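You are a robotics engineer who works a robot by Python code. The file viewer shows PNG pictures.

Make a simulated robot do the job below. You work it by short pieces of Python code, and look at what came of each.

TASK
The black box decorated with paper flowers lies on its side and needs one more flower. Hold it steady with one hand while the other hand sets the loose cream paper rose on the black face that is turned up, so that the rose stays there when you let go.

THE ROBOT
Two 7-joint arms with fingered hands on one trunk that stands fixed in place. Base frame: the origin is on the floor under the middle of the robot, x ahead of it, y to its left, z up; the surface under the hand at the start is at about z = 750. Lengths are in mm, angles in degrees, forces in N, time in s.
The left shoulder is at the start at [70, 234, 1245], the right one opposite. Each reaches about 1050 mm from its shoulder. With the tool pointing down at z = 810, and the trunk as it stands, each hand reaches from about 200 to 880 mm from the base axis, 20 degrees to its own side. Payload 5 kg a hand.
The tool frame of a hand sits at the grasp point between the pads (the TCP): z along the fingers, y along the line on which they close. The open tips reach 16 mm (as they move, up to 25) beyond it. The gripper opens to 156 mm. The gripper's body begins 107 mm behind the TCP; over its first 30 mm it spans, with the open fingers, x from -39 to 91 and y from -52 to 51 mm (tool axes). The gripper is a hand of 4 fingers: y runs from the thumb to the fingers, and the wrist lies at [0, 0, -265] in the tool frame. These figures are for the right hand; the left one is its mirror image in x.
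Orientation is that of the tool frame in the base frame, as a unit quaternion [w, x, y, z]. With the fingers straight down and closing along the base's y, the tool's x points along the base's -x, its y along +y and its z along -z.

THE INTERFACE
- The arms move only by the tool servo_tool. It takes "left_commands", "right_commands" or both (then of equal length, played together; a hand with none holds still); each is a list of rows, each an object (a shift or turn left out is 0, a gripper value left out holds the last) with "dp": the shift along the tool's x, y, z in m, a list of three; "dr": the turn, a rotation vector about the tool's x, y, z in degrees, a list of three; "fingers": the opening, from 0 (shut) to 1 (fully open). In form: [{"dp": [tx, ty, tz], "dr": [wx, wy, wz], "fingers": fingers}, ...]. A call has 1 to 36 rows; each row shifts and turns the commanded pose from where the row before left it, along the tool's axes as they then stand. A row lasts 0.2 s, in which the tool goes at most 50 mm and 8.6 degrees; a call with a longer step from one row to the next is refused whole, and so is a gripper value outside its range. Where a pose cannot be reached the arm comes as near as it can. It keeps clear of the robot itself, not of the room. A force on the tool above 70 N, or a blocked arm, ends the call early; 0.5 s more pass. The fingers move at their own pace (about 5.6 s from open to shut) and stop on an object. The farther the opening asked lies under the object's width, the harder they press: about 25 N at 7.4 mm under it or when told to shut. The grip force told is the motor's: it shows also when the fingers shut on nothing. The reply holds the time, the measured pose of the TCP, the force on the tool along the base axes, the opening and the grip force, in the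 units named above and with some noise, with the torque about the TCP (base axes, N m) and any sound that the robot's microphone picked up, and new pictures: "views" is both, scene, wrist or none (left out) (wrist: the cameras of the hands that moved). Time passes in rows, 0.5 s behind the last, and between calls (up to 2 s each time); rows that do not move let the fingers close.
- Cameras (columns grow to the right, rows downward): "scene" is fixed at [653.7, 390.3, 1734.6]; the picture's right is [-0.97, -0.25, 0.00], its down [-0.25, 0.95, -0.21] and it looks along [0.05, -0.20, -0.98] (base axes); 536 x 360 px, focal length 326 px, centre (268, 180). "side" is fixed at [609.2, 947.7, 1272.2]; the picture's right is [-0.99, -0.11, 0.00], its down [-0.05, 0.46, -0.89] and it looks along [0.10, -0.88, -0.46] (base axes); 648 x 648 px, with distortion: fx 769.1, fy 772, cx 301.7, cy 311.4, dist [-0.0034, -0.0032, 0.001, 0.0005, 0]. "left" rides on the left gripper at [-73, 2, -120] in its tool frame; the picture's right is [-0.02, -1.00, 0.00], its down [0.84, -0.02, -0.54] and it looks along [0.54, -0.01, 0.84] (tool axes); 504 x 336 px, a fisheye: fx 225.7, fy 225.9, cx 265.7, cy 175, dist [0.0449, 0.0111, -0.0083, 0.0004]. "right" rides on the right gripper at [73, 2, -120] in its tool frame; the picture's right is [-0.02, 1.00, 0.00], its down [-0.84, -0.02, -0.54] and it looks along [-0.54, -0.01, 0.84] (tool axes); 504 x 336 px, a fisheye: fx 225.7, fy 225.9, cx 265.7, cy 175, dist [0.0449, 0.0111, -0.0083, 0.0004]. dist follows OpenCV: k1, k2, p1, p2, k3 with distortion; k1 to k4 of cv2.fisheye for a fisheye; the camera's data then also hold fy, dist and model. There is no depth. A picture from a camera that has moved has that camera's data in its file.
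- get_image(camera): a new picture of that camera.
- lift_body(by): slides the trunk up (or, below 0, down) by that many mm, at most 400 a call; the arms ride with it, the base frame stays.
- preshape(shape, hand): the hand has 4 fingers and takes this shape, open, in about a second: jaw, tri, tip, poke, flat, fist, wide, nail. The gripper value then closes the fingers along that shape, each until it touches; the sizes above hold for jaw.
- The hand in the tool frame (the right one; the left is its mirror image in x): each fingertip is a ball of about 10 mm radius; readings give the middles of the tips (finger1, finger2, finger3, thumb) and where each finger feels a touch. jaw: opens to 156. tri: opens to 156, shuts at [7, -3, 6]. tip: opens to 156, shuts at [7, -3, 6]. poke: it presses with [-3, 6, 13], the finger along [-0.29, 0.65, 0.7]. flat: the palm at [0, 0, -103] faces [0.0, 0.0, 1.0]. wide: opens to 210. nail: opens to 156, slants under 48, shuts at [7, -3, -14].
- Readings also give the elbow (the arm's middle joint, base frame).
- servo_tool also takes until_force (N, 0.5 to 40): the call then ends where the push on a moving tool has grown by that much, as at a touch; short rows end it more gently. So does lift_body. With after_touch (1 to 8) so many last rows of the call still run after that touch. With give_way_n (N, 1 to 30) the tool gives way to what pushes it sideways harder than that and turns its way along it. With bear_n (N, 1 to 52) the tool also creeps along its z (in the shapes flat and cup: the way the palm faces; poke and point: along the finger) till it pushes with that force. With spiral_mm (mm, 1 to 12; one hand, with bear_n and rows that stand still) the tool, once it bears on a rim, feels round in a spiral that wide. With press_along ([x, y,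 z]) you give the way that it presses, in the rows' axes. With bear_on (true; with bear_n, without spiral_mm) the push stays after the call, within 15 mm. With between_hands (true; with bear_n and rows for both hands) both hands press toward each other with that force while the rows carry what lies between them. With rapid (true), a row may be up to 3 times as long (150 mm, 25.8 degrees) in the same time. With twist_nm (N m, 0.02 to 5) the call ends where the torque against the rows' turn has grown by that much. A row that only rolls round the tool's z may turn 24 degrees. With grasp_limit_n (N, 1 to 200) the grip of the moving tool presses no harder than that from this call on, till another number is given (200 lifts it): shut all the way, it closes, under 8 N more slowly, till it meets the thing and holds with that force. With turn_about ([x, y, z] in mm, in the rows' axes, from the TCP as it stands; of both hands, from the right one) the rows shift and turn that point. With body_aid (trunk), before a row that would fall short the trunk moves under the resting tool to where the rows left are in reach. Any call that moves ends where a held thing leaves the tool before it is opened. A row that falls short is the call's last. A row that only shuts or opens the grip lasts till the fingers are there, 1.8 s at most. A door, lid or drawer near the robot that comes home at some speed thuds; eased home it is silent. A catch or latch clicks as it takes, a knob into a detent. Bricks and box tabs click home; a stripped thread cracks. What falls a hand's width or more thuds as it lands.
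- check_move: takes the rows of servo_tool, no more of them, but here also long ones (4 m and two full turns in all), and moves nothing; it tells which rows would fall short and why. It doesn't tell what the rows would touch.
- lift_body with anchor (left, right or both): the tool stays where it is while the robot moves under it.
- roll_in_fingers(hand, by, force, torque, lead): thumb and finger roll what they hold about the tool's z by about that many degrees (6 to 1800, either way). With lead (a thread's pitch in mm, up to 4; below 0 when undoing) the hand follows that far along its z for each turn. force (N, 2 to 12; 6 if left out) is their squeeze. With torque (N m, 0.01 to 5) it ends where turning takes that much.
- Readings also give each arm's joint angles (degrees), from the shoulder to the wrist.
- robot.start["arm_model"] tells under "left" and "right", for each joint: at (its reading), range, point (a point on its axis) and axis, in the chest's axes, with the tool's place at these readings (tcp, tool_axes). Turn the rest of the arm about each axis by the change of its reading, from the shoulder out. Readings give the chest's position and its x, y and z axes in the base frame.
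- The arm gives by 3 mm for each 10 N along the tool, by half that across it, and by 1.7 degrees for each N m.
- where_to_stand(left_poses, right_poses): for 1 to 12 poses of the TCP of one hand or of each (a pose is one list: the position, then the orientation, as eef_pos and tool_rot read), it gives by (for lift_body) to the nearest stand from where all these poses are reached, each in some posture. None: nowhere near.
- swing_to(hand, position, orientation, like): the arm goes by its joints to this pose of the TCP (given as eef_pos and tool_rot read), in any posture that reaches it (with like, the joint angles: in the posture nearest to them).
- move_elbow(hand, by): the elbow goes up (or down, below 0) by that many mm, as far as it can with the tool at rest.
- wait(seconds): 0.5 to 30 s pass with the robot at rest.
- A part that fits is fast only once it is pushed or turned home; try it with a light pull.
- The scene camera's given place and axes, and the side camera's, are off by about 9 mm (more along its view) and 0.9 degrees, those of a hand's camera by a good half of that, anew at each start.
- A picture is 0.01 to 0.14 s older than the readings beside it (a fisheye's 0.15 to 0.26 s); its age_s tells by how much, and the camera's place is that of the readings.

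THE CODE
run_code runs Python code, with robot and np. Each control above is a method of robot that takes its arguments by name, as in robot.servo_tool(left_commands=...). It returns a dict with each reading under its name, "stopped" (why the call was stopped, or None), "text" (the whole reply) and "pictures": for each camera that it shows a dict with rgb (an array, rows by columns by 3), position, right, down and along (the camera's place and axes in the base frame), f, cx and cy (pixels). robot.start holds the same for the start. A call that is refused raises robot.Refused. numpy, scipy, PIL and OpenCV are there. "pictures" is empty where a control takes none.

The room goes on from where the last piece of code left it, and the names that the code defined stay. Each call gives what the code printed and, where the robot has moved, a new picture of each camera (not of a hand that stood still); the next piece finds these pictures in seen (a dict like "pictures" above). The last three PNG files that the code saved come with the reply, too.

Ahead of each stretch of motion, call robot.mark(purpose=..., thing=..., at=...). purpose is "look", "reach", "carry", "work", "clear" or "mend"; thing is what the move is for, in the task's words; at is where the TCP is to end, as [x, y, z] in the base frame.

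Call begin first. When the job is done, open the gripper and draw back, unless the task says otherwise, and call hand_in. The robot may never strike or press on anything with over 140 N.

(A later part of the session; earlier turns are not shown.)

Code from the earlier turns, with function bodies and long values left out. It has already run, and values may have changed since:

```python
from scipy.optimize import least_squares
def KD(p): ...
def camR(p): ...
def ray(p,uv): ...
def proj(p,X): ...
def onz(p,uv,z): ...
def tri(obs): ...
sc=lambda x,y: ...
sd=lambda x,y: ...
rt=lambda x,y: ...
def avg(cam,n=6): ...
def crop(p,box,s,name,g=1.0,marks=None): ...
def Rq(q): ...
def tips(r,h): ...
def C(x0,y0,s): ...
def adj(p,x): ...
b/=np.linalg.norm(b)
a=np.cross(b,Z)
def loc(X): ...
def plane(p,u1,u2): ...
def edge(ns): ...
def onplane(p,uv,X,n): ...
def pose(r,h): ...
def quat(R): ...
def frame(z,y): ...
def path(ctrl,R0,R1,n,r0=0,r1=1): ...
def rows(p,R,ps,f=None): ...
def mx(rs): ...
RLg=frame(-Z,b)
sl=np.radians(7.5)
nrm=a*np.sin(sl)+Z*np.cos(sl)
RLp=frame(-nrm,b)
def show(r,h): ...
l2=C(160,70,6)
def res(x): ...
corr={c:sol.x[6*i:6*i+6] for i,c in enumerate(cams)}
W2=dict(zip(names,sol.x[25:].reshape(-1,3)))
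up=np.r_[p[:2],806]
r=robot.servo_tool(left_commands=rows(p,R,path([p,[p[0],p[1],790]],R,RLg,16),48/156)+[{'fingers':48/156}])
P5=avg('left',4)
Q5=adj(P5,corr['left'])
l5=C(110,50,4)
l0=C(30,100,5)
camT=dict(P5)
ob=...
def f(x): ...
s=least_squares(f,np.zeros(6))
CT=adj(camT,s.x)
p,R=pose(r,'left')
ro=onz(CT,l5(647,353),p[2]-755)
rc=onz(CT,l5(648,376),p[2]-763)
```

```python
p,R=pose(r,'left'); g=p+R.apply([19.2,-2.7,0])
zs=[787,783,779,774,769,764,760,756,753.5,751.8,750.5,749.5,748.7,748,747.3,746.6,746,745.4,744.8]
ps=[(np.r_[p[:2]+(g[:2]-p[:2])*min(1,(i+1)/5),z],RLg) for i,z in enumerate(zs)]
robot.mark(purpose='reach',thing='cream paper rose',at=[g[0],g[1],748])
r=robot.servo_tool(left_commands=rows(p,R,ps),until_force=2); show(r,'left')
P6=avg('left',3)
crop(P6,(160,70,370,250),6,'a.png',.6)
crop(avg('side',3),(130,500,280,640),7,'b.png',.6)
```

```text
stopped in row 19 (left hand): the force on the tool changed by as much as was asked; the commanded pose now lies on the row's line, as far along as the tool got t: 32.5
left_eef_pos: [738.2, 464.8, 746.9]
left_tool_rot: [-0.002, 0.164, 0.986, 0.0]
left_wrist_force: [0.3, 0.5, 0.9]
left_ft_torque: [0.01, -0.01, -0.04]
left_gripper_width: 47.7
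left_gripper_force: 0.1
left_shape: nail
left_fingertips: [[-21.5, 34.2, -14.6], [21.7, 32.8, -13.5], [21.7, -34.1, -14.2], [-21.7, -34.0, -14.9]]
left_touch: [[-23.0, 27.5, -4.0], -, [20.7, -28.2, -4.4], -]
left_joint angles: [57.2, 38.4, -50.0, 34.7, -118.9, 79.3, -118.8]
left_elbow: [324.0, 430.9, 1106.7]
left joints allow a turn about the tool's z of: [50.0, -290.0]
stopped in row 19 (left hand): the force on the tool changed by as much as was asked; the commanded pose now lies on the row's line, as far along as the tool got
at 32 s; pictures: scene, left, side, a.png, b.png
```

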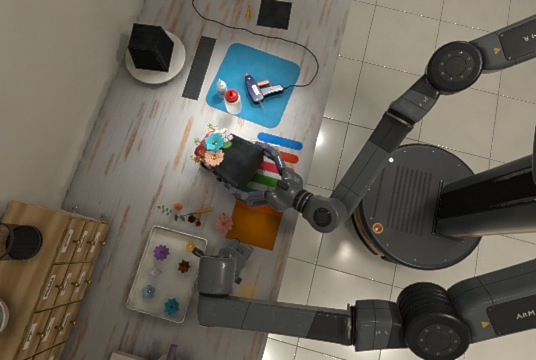

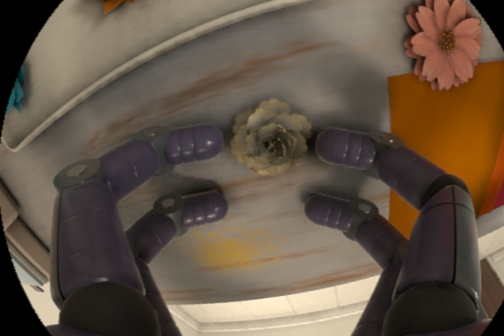

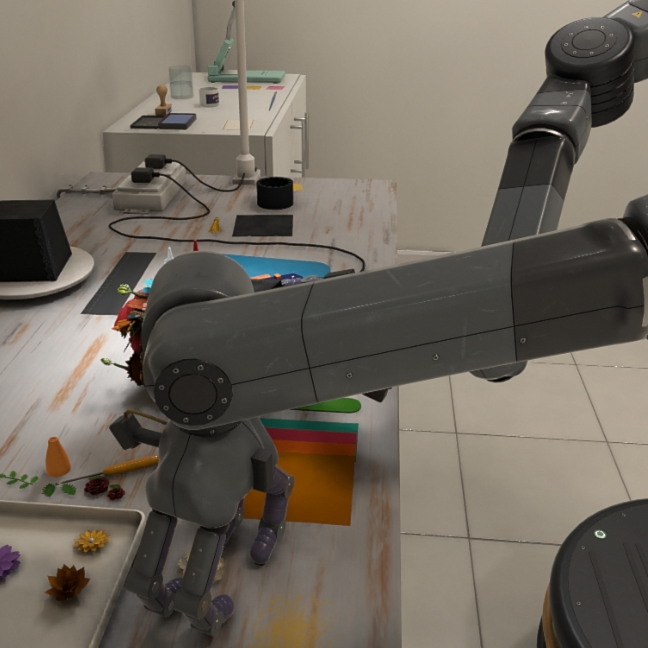

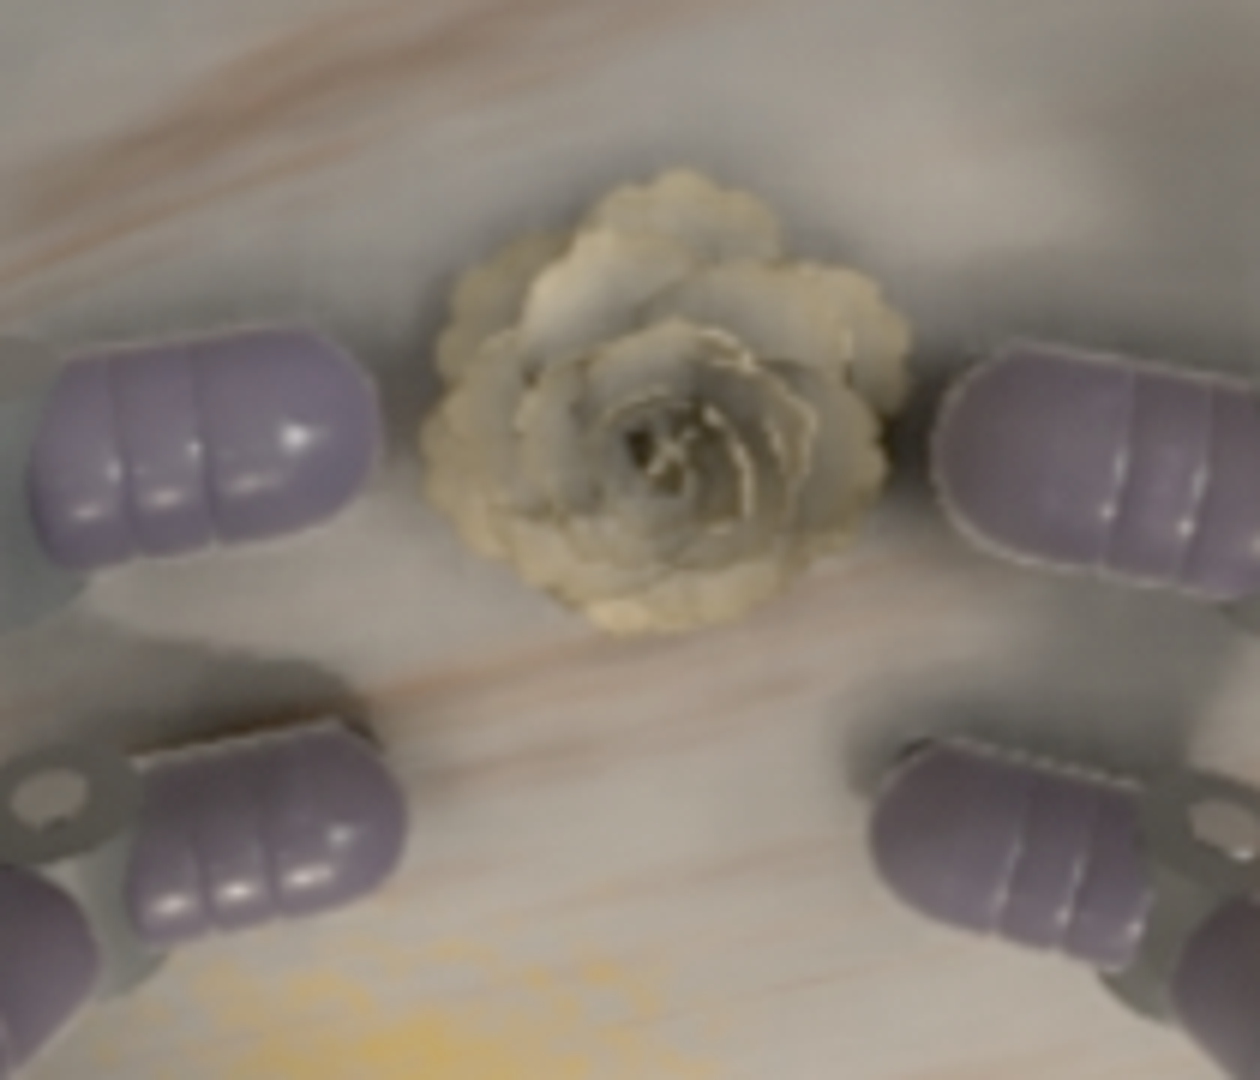

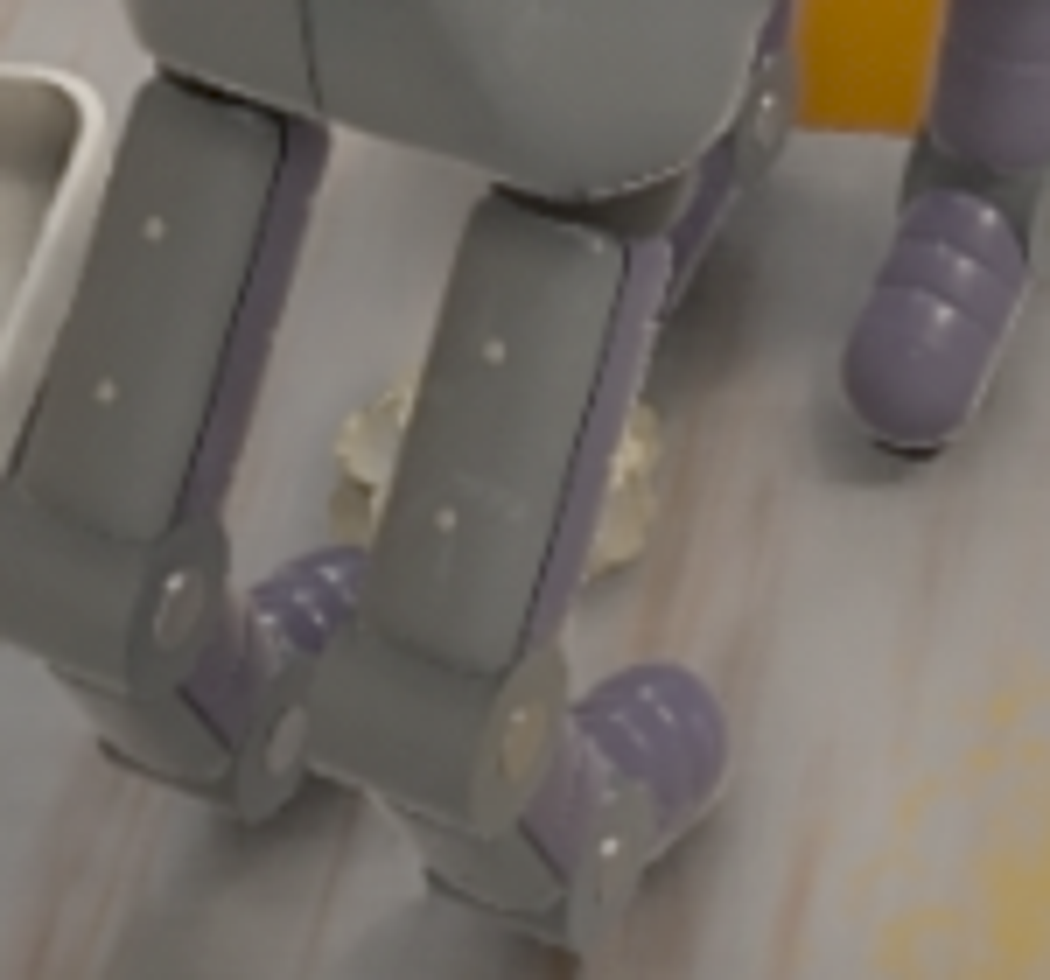

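```python
print(onz(CT,l2(660,405),-8),onz(CT,l2(665,452),-16))
robot.mark(purpose='reach',thing='cream paper rose',at=list(r['left_eef_pos']))
r=robot.servo_tool(left_commands=[{'fingers':0}]*9,grasp_limit_n=5,bear_n=3); show(r,'both')
P7=avg('left',3)
crop(P7,(160,70,370,250),6,'a.png',.6)
crop(avg('side',3),(130,500,280,640),7,'b.png',.6)
```

```text
[-22.4  -0.5  -8. ] [-21.5  -0.8 -16. ]
None t: 36.2
left_eef_pos: [738.0, 465.4, 744.7]
left_tool_rot: [-0.001, 0.164, 0.986, -0.001]
left_wrist_force: [-0.8, -1.1, 3.0]
left_mean force: [-0.28, -0.12, 2.78]
left_ft_torque: [-0.03, -0.07, -0.01]
left_gripper_width: 30.1
left_gripper_force: 5.1
left_shape: nail
left_fingertips: [[-21.9, 24.8, -15.0], [22.4, 8.2, -14.1], [22.3, -7.7, -13.8], [-22.8, -31.2, -14.7]]
left_touch: [[-21.4, 16.5, -9.6], -, -, [-20.6, -24.5, -7.1]]
left_joint angles: [57.1, 38.4, -49.9, 34.7, -118.8, 79.1, -118.9]
left_elbow: [326.2, 430.7, 1106.8]
right_eef_pos: [756.8, 186.9, 840.0]
right_tool_rot: [0.566, 0.135, 0.808, -0.094]
right_wrist_force: [0.0, -0.1, 0.4]
right_mean force: [-0.09, 0.06, 0.03]
right_ft_torque: [0.04, 0.0, 0.02]
right_gripper_width: 125.3
right_gripper_force: 7.9
right_shape: jaw
right_fingertips: [[21.7, 71.2, 6.3], [-22.2, 68.8, 6.5], [-22.4, -72.3, 5.7], [22.2, -75.3, 6.8]]
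right_touch: [[21.8, 63.2, 6.3], [-22.0, 62.4, 6.3], [-21.3, -65.7, 6.1], [22.4, -67.6, -3.0]]
right_joint angles: [63.7, -18.5, -117.5, 46.2, 11.4, -81.6, 28.9]
right_elbow: [354.6, -94.2, 1087.0]
left joints allow a turn about the tool's z of: [50.0, -290.0]
at 36 s; pictures: scene, left, side, a.png, b.png
```

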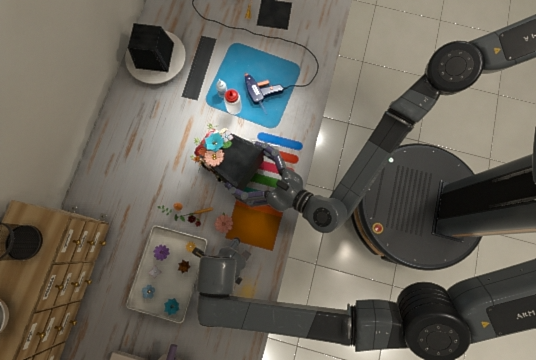

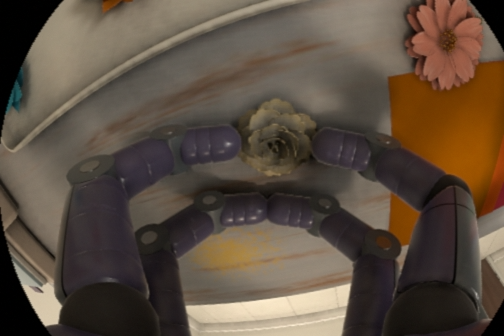

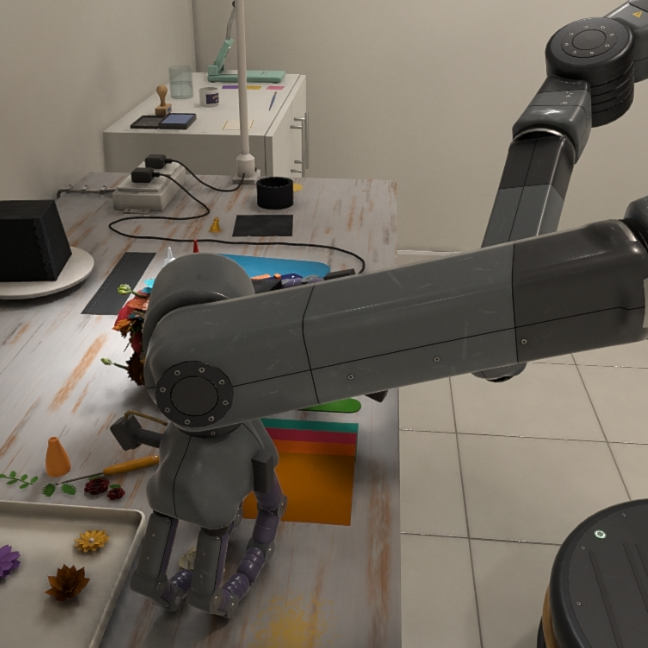

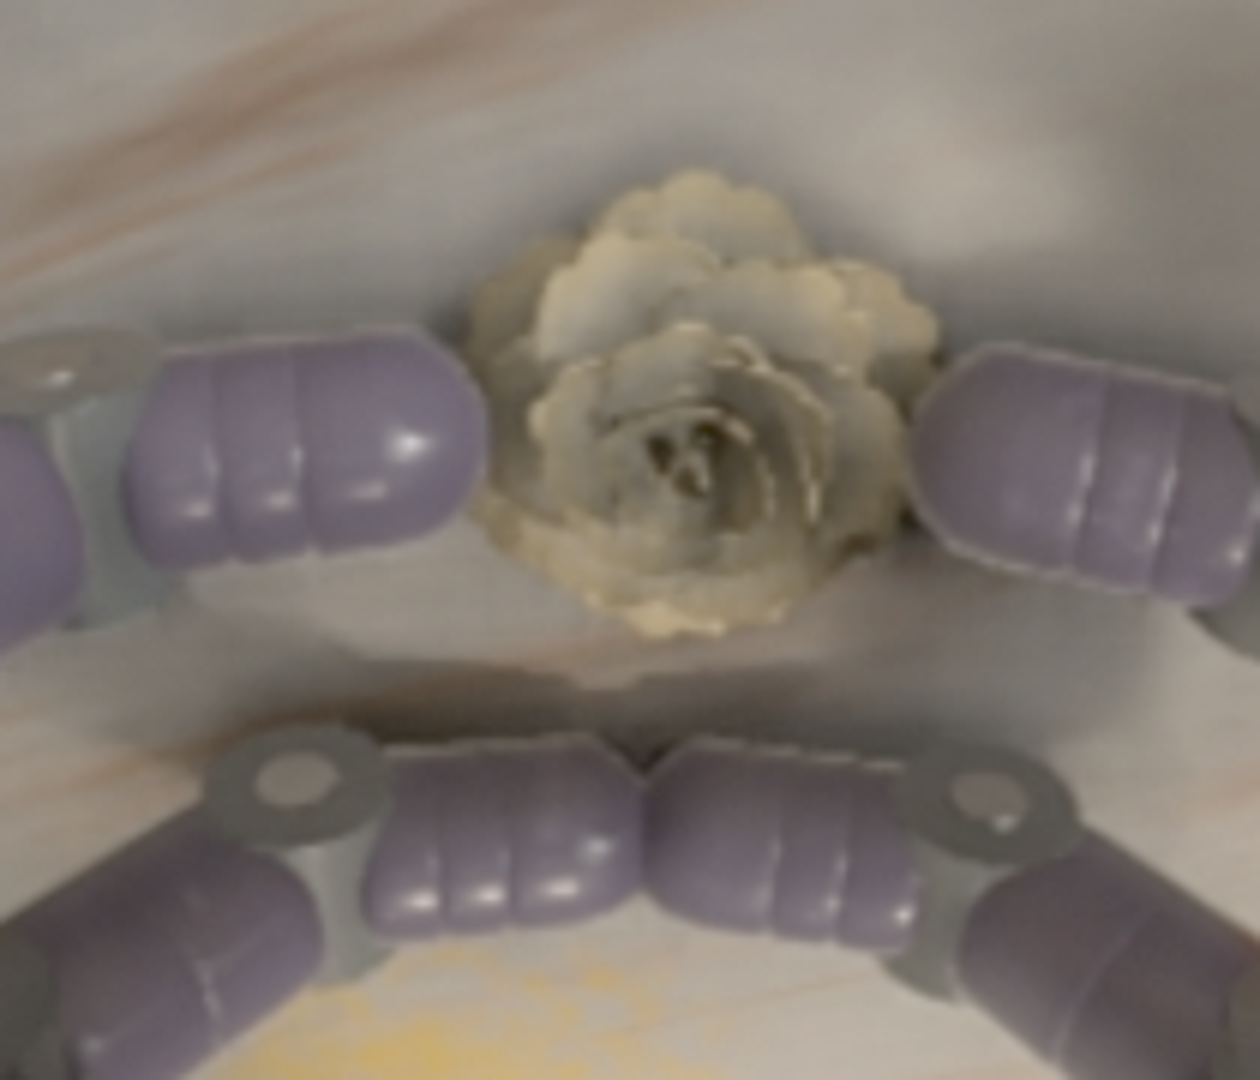

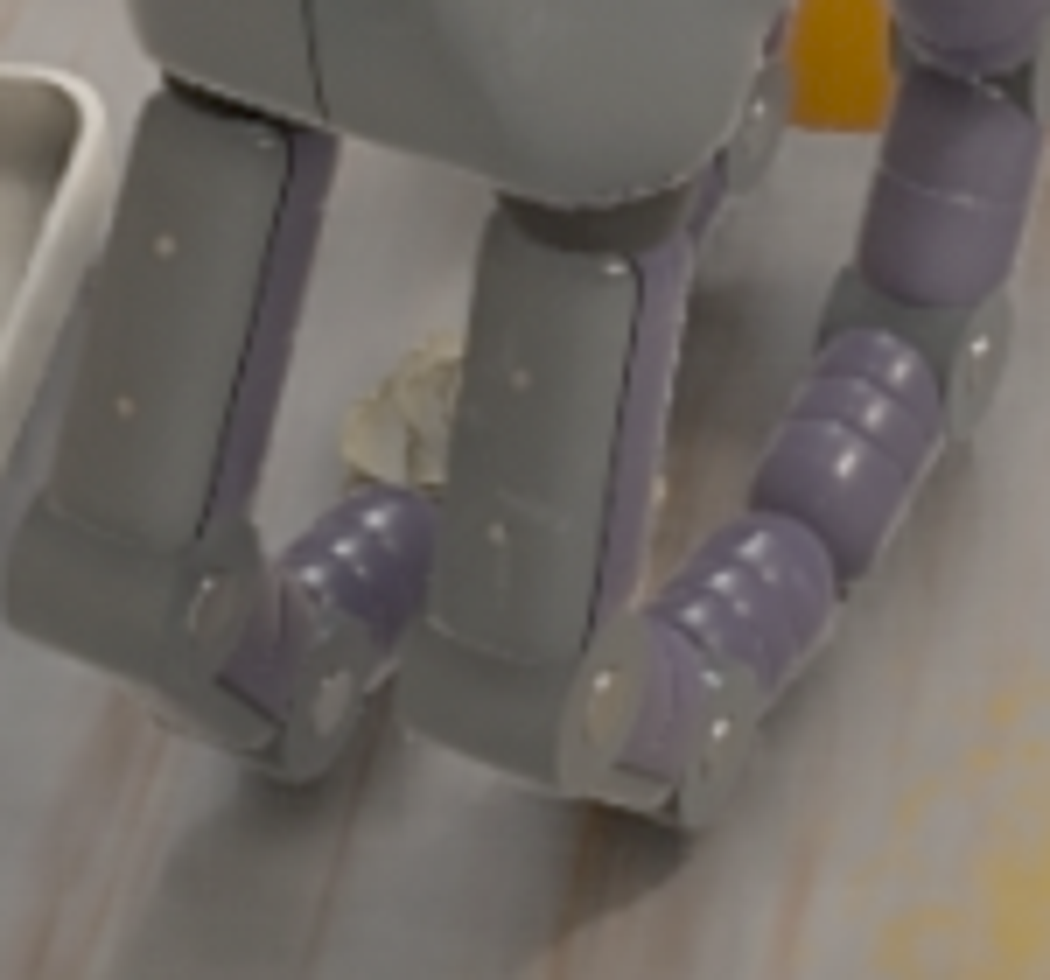

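```python
p,R=pose(r,'left')
robot.mark(purpose='carry',thing='cream paper rose',at=[p[0],p[1],p[2]+40])
r=robot.servo_tool(left_commands=[{'dp':[0,0,-d/1000]} for d in(2,6,8,8,8,8)]); show(r,'left')
P8=avg('left',3)
crop(P8,(160,70,370,250),6,'a.png',.6)
```

```text
None t: 38.0
left_eef_pos: [737.4, 463.5, 783.9]
left_tool_rot: [-0.001, 0.164, 0.986, 0.0]
left_wrist_force: [-0.1, 0.6, 0.2]
left_ft_torque: [-0.02, -0.03, -0.01]
left_gripper_width: 26.9
left_gripper_force: 4.5
left_shape: nail
left_fingertips: [[-21.9, 17.4, -15.1], [22.8, 7.1, -12.6], [21.8, -7.0, -13.3], [-21.9, -33.1, -12.4]]
left_touch: [[-21.9, 9.8, -6.8], -, -, [-22.6, -27.4, -4.7]]
left_joint angles: [58.1, 41.5, -50.2, 40.6, -118.0, 83.0, -116.4]
left_elbow: [318.1, 447.2, 1116.5]
left joints allow a turn about the tool's z of: [50.0, -290.0]
at 38 s; pictures: scene, left, side, a.png
```

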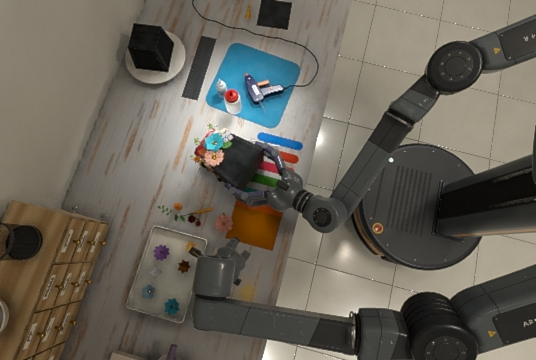

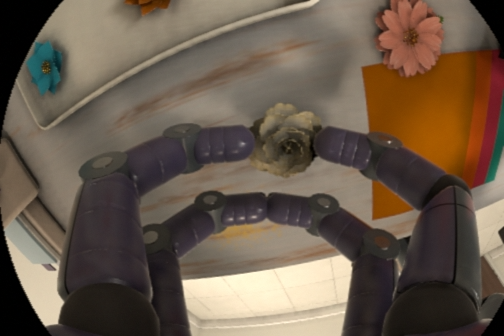

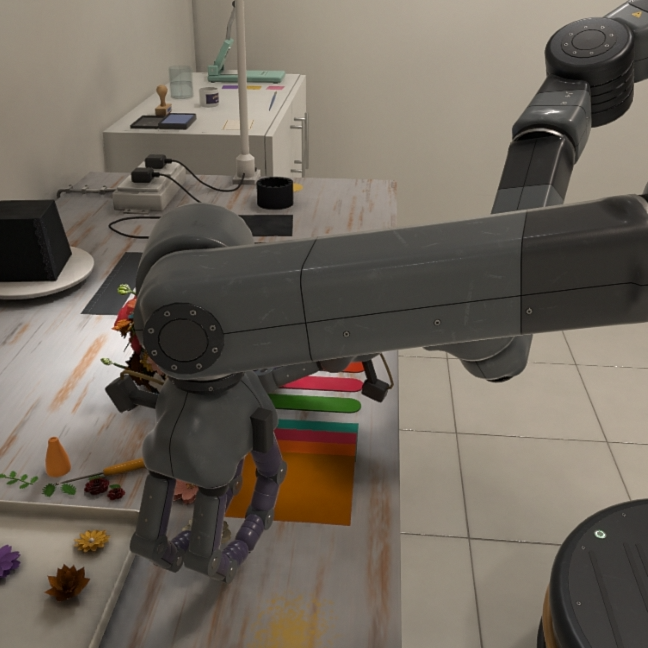

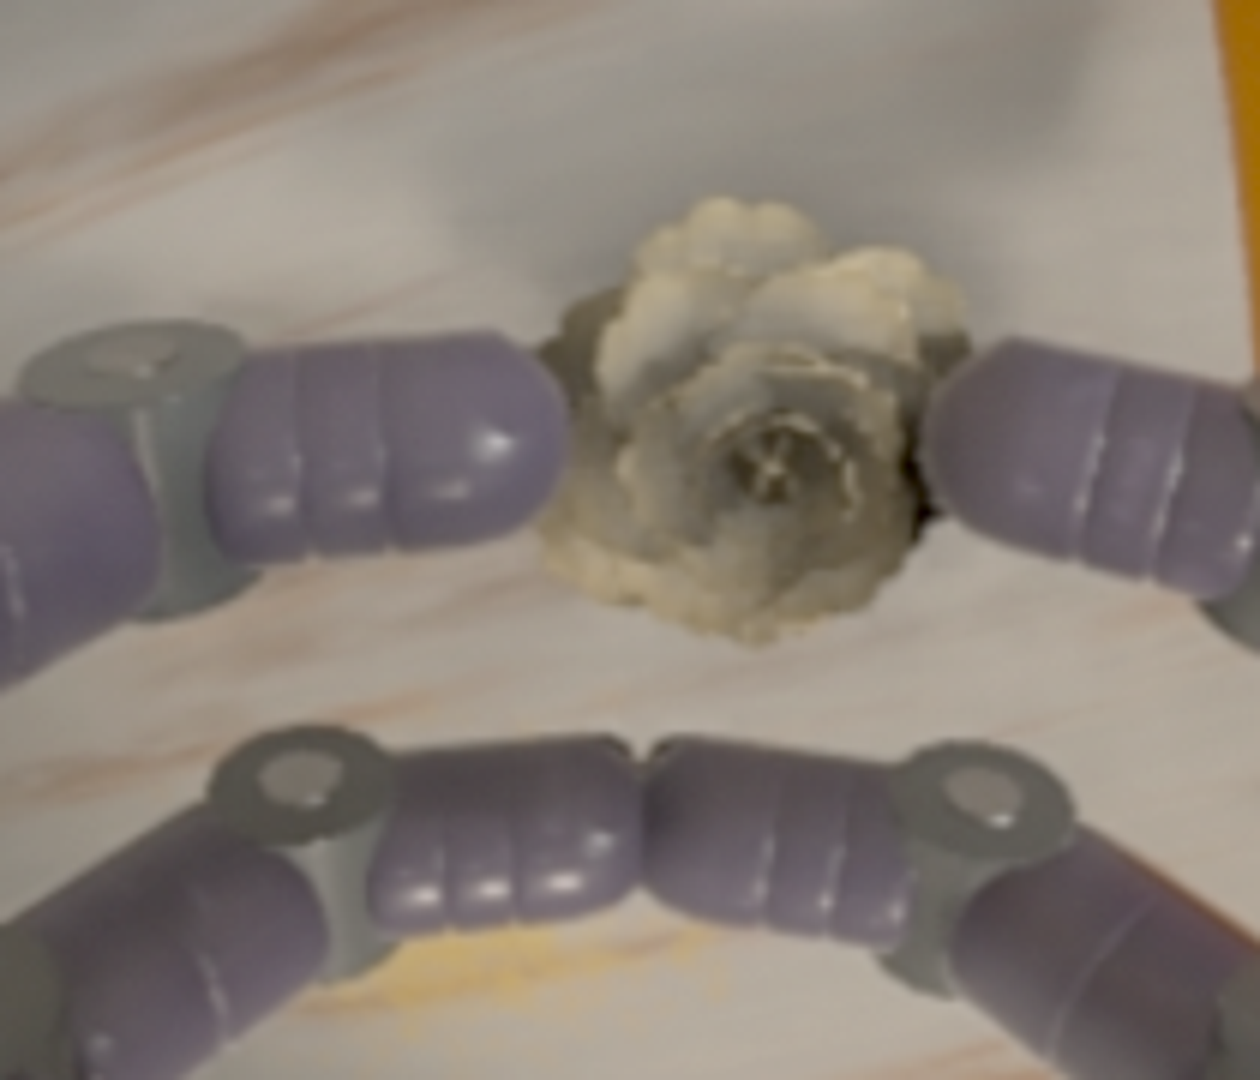

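```python
r=robot.wait(seconds=1); show(r,'left')
P9=avg('left',3)
crop(P9,(160,70,370,250),6,'a.png',.6)
crop(avg('side',3),(130,460,280,600),7,'b.png',.6)
crop(avg('right',3),(380,0,504,160),7,'c.png',.6)
```

```text
None t: 39.0
left_eef_pos: [737.3, 463.9, 784.3]
left_tool_rot: [-0.002, 0.164, 0.986, 0.0]
left_wrist_force: [-0.3, 0.3, -0.7]
left_mean force: [-0.24, 0.16, 0.03]
left_ft_torque: [0.02, 0.03, 0.0]
left_gripper_width: 26.9
left_gripper_force: 4.7
left_shape: nail
left_fingertips: [[-21.9, 17.4, -15.1], [22.8, 7.1, -12.6], [21.8, -7.0, -13.3], [-21.9, -33.1, -12.4]]
left_touch: [[-22.1, 9.2, -7.7], -, -, [-21.9, -26.4, -5.6]]
left_joint angles: [58.1, 41.5, -50.2, 40.6, -118.0, 83.1, -116.4]
left_elbow: [317.8, 447.7, 1118.2]
at 39 s; pictures: scene, side, a.png, b.png, c.png
```

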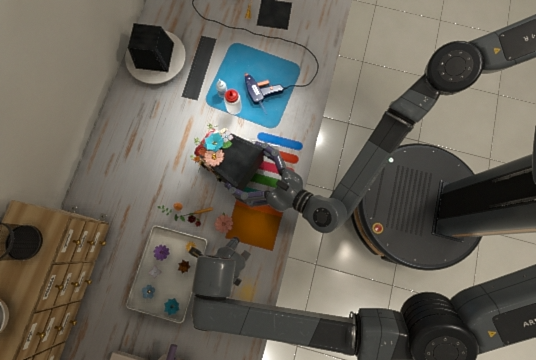

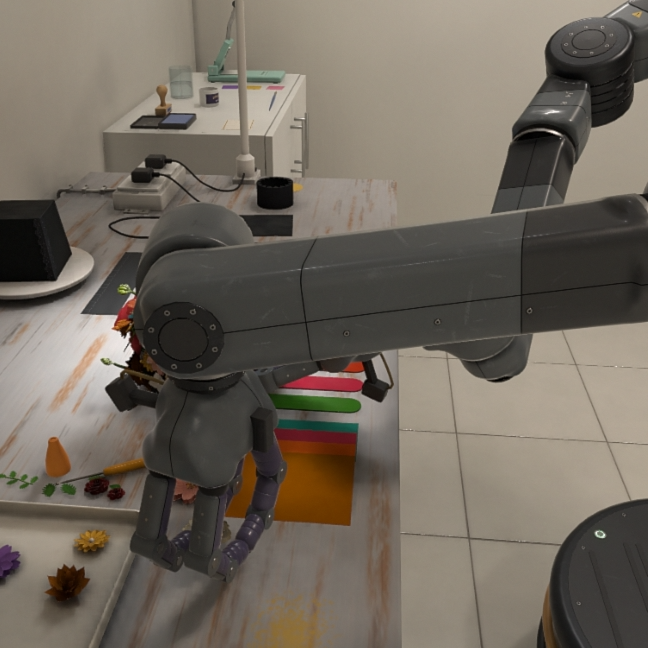

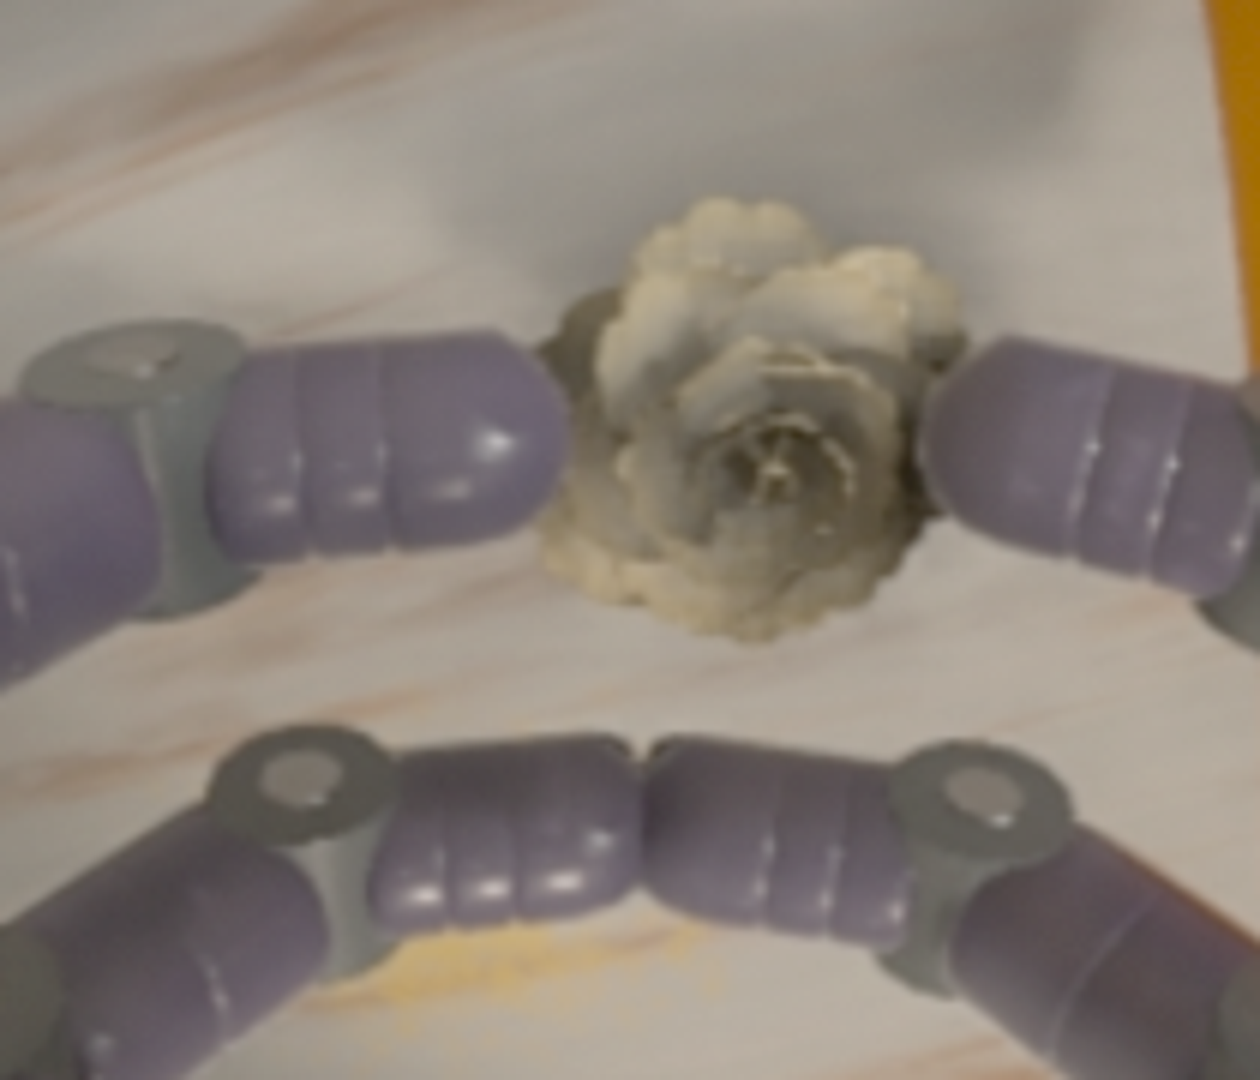

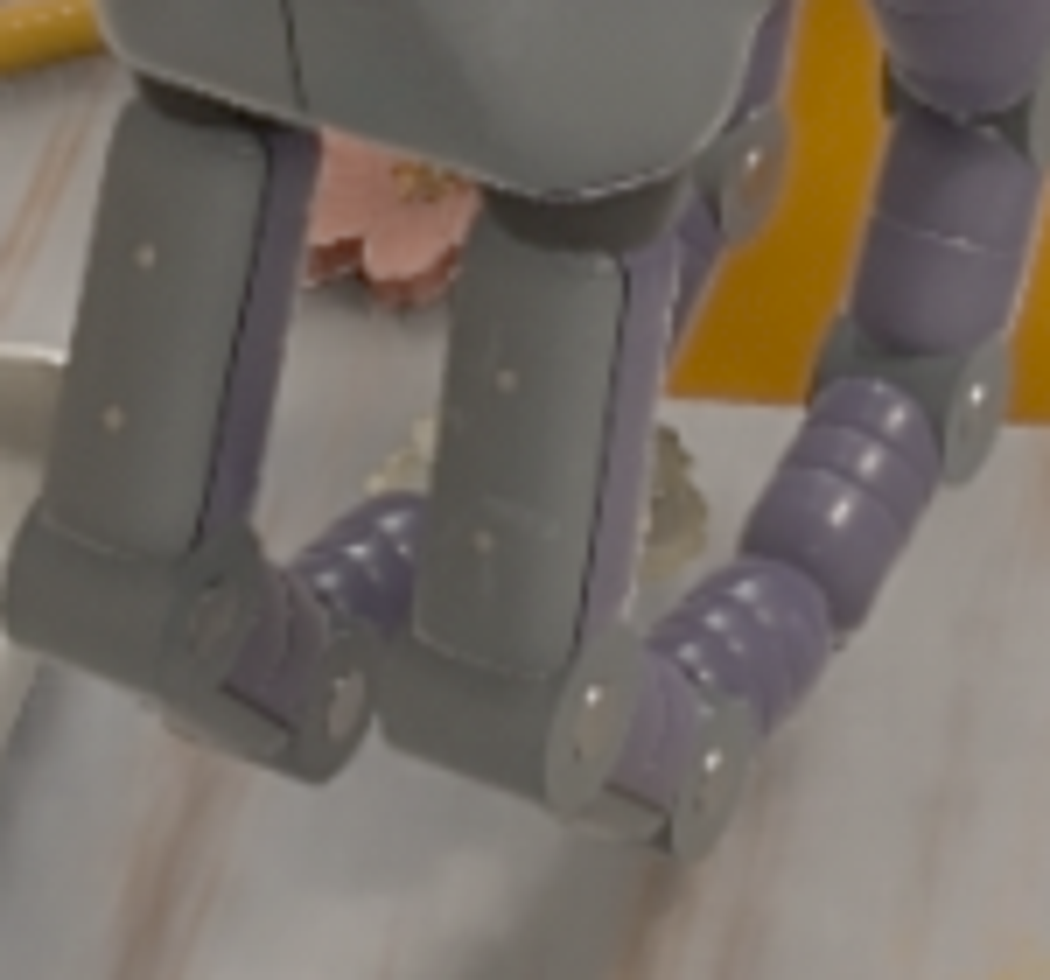

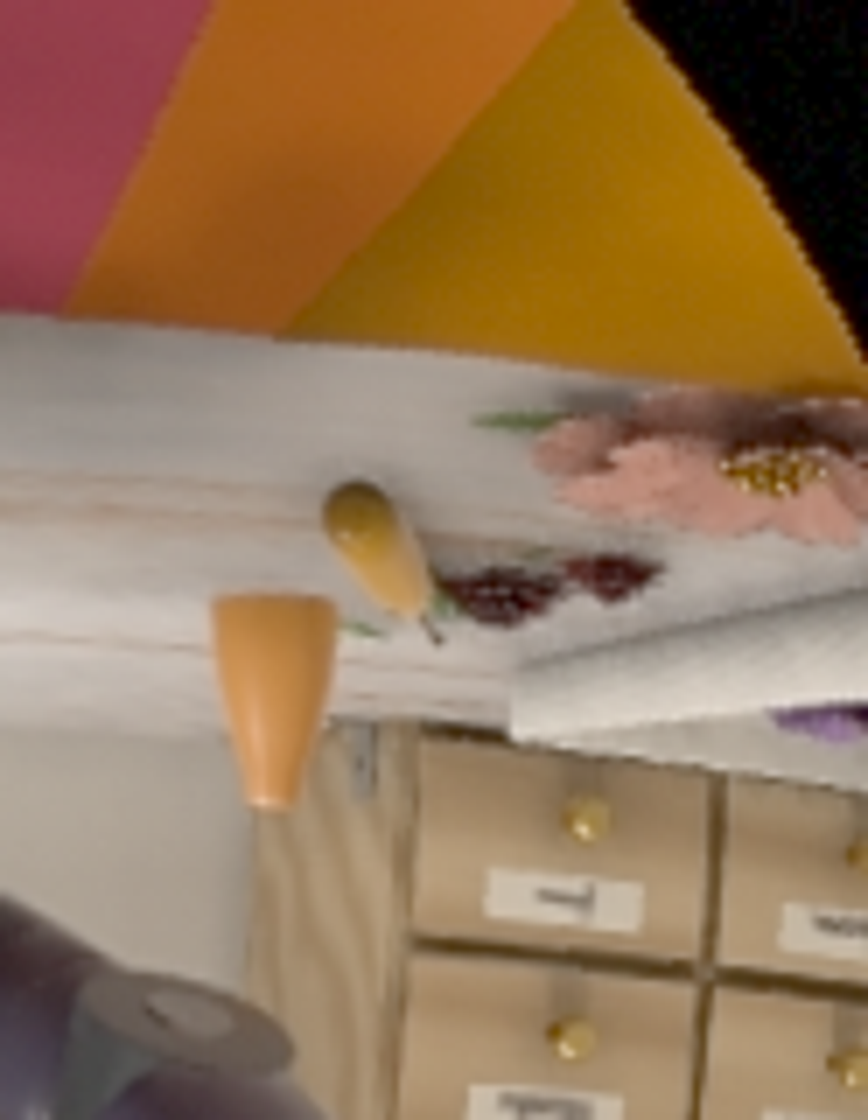

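```python
bc=(W2['TL']+W2['TR']+W2['BL']+W2['BR'])/4
face=np.r_[(bc+a*39)[:2],885.5-39*np.tan(sl)]
roseT=np.array([-21.5,-8.5,0]); place=face-RLp.apply(roseT); hov=place+nrm*20
p,R=pose(r,'left')
ps=path([p,p+[0,0,170],hov+nrm*110+b*60,hov],R,RLp,20,.1,.9)
rs=rows(p,R,ps); print(mx(rs)); print(np.array([loc(q) for q,_ in ps]).T)
c=robot.check_move(left_commands=rs+rows(hov,RLp,[(place-nrm*5,RLp),(place+nrm*60,RLp)]))['text']; print(c)
if 'every row is in reach' in c:
    robot.mark(purpose='carry',thing='cream paper rose',at=place.tolist())
    r=robot.servo_tool(left_commands=rs); show(r,'both')
    P10=avg('left',3); S10=avg('side',4)
    crop(P10,(110,20,430,300),4,'a.png',.5)
    crop(S10,(110,200,330,380),6,'b.png',.5,proj(adj(S10,corr['side']),[face]))
```

```text
(np.float64(30.986423782859966), np.float64(0.7114363274835089))
[[-100.8 -100.7 -100.1  -98.5  -95.3  -89.9  -81.9  -71.2  -58.3  -43.9
   -29.   -14.5   -1.5    9.    16.2   20.1   21.3   21.1   20.6   20.3]
 [ 253.9  253.7  252.9  250.7  246.2  238.5  226.9  211.1  191.4  168.6
   143.7  117.8   92.2   68.4   47.9   31.8   20.6   13.5    9.7    8.5]
 [ 786.7  794.   805.9  821.9  841.3  863.   885.4  906.9  925.9  941.2
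   952.   957.7  958.1  953.2  944.1  932.5  920.8  911.3  905.1  903. ]]
every row is in reach
left fingertips at the last pose, as now bent (base frame): [[803.0, 199.0, 955.0], [759.0, 204.0, 958.0], [754.0, 191.0, 958.0], [786.0, 152.0, 952.0]]
None t: 43.2
left_eef_pos: [771.1, 193.1, 903.0]
left_tool_rot: [-0.061, 0.166, 0.984, 0.009]
left_wrist_force: [-0.4, -0.3, -0.6]
left_ft_torque: [0.03, 0.02, -0.01]
left_gripper_width: 26.9
left_gripper_force: 4.9
left_shape: nail
left_fingertips: [[-21.9, 17.4, -15.1], [22.8, 7.1, -12.6], [21.8, -7.0, -13.3], [-21.9, -32.2, -13.1]]
left_touch: [[-21.6, 11.2, -6.5], -, -, [-22.5, -27.6, -5.5]]
left_joint angles: [72.2, 18.7, -55.6, 38.6, -123.2, 100.4, -95.7]
left_elbow: [398.9, 319.5, 1160.7]
right_eef_pos: [757.0, 187.0, 839.9]
right_tool_rot: [0.566, 0.135, 0.808, -0.094]
right_wrist_force: [-0.6, 0.2, -0.8]
right_ft_torque: [0.03, 0.0, -0.03]
right_gripper_width: 125.3
right_gripper_force: 7.7
right_shape: jaw
right_fingertips: [[21.7, 71.2, 6.3], [-22.2, 68.8, 6.5], [-22.4, -72.3, 5.7], [22.2, -75.3, 6.8]]
right_touch: [[22.1, 62.7, 6.0], [-21.6, 62.3, 6.6], [-22.4, -65.6, 5.2], [22.6, -66.4, -3.3]]
right_joint angles: [63.6, -18.5, -117.5, 46.1, 11.3, -81.5, 29.0]
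right_elbow: [353.6, -92.5, 1089.8]
left joints allow a turn about the tool's z of: [70.0, -270.0]
at 43 s; pictures: scene, left, side, a.png, b.png
```

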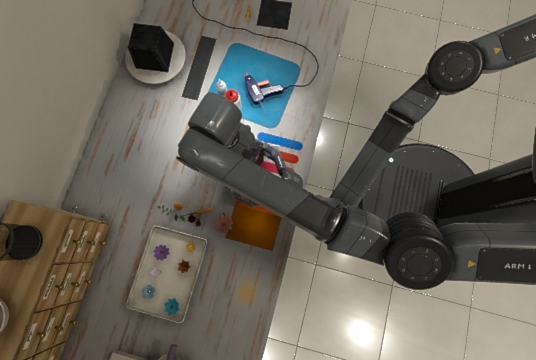

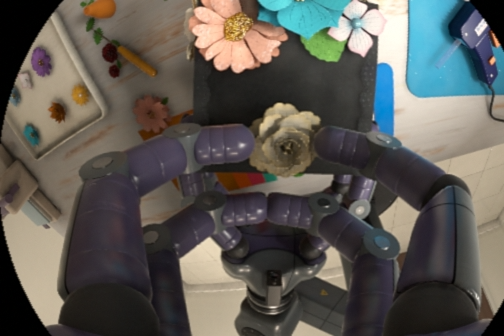

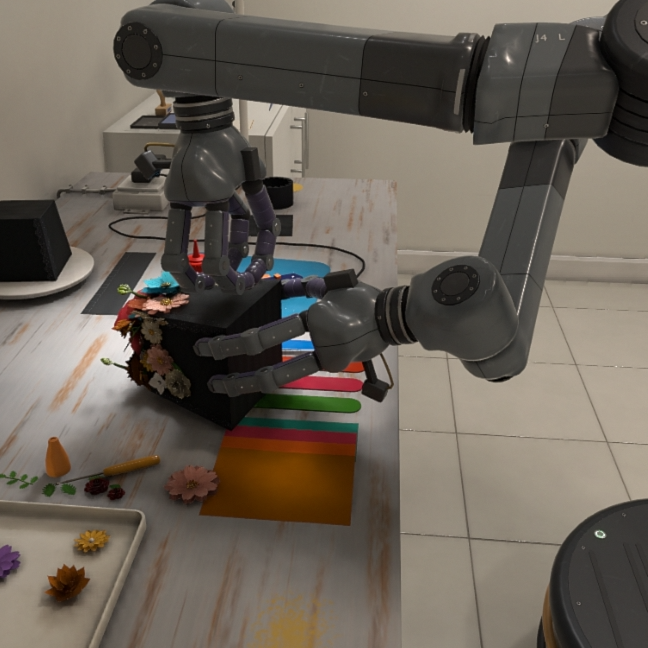

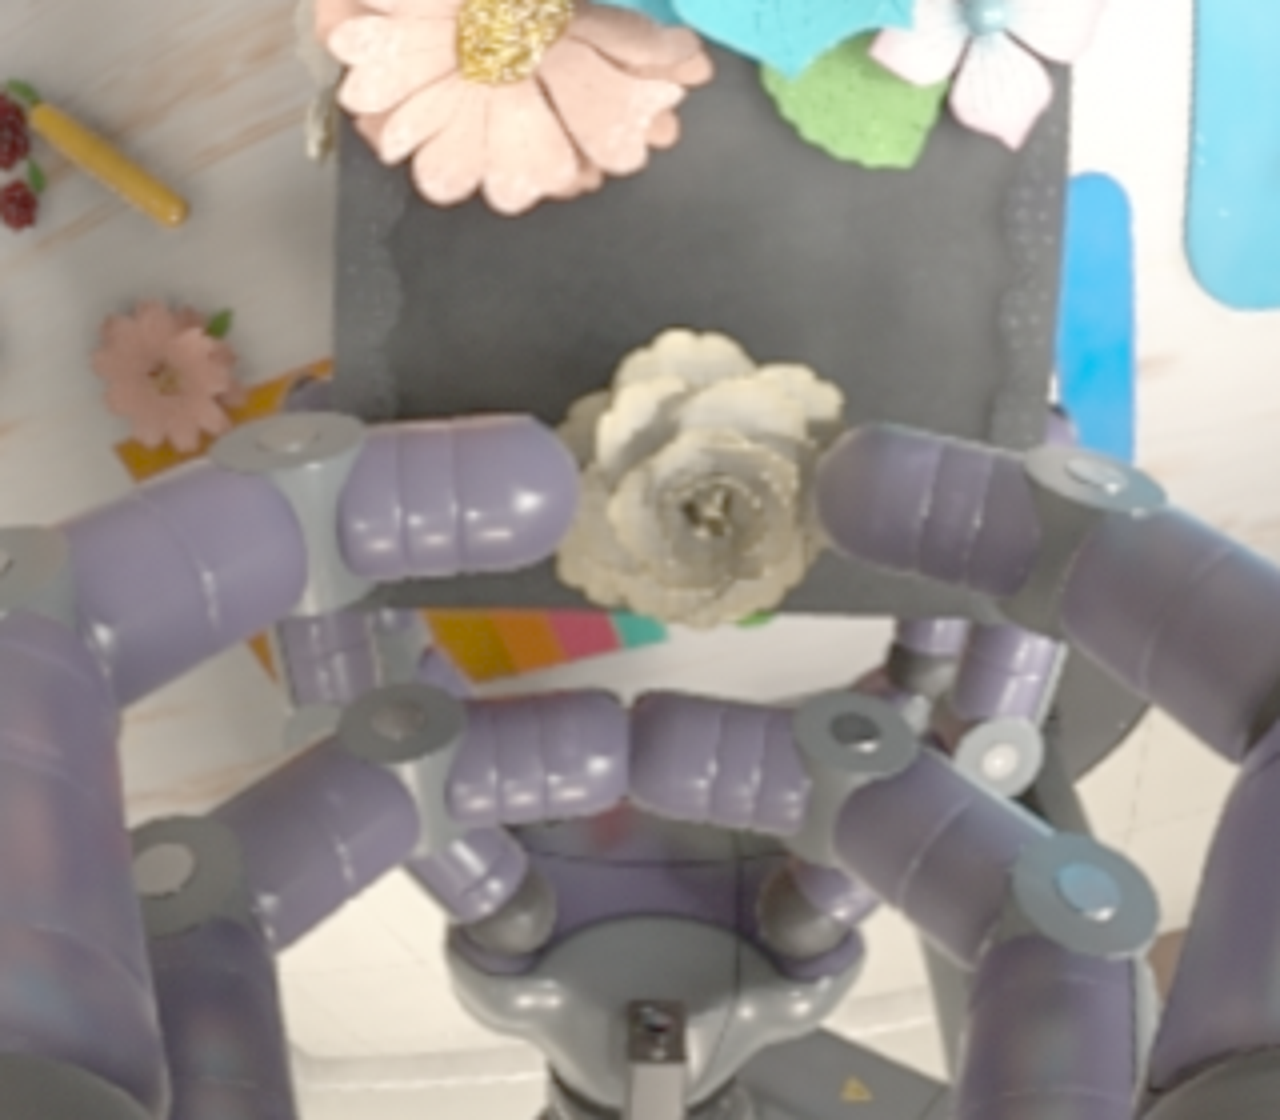

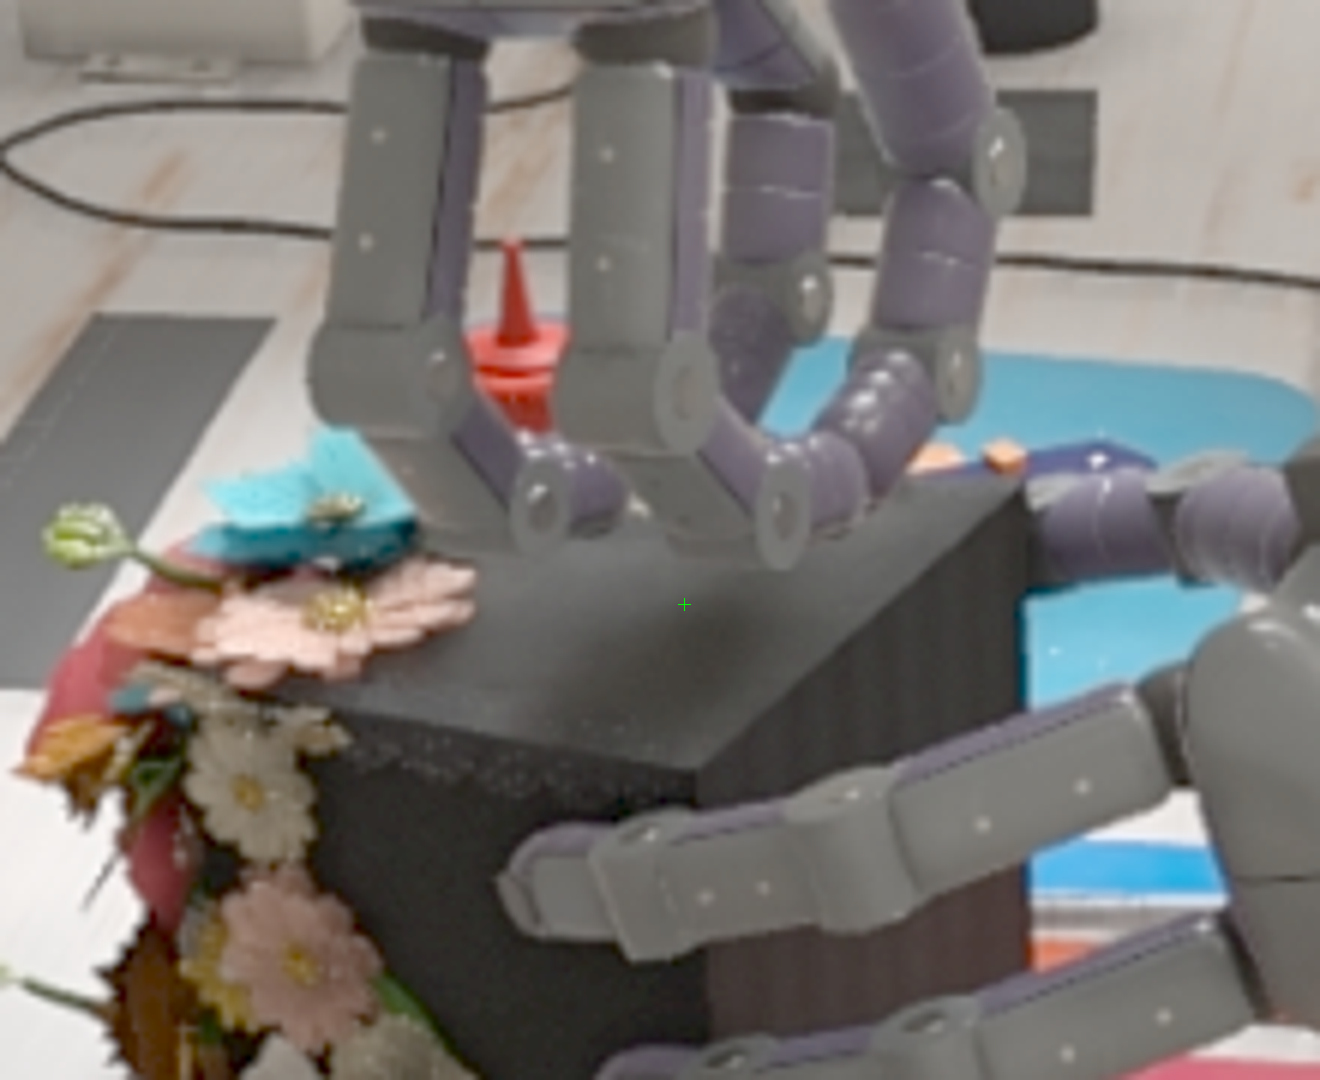

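```python
l10=C(110,20,4)
print([onz(CT,l10(*uv),20) for uv in[(700,610),(510,212),(905,165),(335,350),(1058,350)]])
p,R=pose(r,'left')
robot.mark(purpose='carry',thing='cream paper rose',at=place.tolist())
r=robot.servo_tool(left_commands=[{'dp':[0,0,d/1000]} for d in[3,4,4,3,2,1.5,1]+[.7]*13],until_force=1.8); show(r,'both')
print((np.array(r['left_eef_pos'])-face)@nrm)
P11=avg('left',3); S11=avg('side',4)
crop(P11,(110,20,430,300),4,'a.png',.5)
crop(S11,(110,200,330,380),6,'b.png',.5)
```

```text
[array([ 17.2, -13.4,  20. ]), array([-52.7,  19.8,  20. ]), array([-63.2, -39.5,  20. ]), array([-31.,  49.,  20.]), array([-36.3, -70.8,  20. ])]
stopped in row 14 (left hand): the force on the tool changed by as much as was asked; the commanded pose now lies on the row's line, as far along as the tool got t: 46.6
left_eef_pos: [767.9, 194.7, 880.8]
left_tool_rot: [-0.061, 0.166, 0.984, 0.009]
left_wrist_force: [-0.5, -0.5, 0.2]
left_ft_torque: [-0.08, -0.03, 0.01]
left_gripper_width: 26.9
left_gripper_force: 4.9
left_shape: nail
left_fingertips: [[-21.9, 17.4, -15.1], [22.8, 7.1, -12.6], [21.8, -7.0, -13.3], [-21.9, -32.2, -13.1]]
left_touch: [[-23.4, 10.8, -6.8], -, -, [-22.6, -27.0, -6.0]]
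left_joint angles: [70.6, 19.0, -56.1, 38.8, -123.1, 98.7, -95.7]
left_elbow: [396.3, 318.2, 1146.2]
right_eef_pos: [757.0, 186.9, 839.9]
right_tool_rot: [0.566, 0.135, 0.808, -0.094]
right_wrist_force: [0.4, -0.3, 0.3]
right_ft_torque: [0.01, 0.0, 0.02]
right_gripper_width: 125.3
right_gripper_force: 8.1
right_shape: jaw
right_fingertips: [[21.7, 71.2, 6.3], [-22.2, 68.8, 6.5], [-21.3, -71.7, 5.7], [22.2, -75.3, 6.8]]
right_touch: [[22.2, 63.5, 6.4], [-21.6, 61.6, 6.3], [-22.4, -64.8, 6.8], [21.9, -66.2, -2.9]]
right_joint angles: [63.6, -18.6, -117.5, 46.0, 11.3, -81.5, 29.0]
right_elbow: [353.6, -92.5, 1089.8]
left joints allow a turn about the tool's z of: [70.0, -270.0]
stopped in row 14 (left hand): the force on the tool changed by as much as was asked; the commanded pose now lies on the row's line, as far along as the tool got
-2.56345304608022
at 47 s; pictures: scene, left, side, a.png, b.png
```

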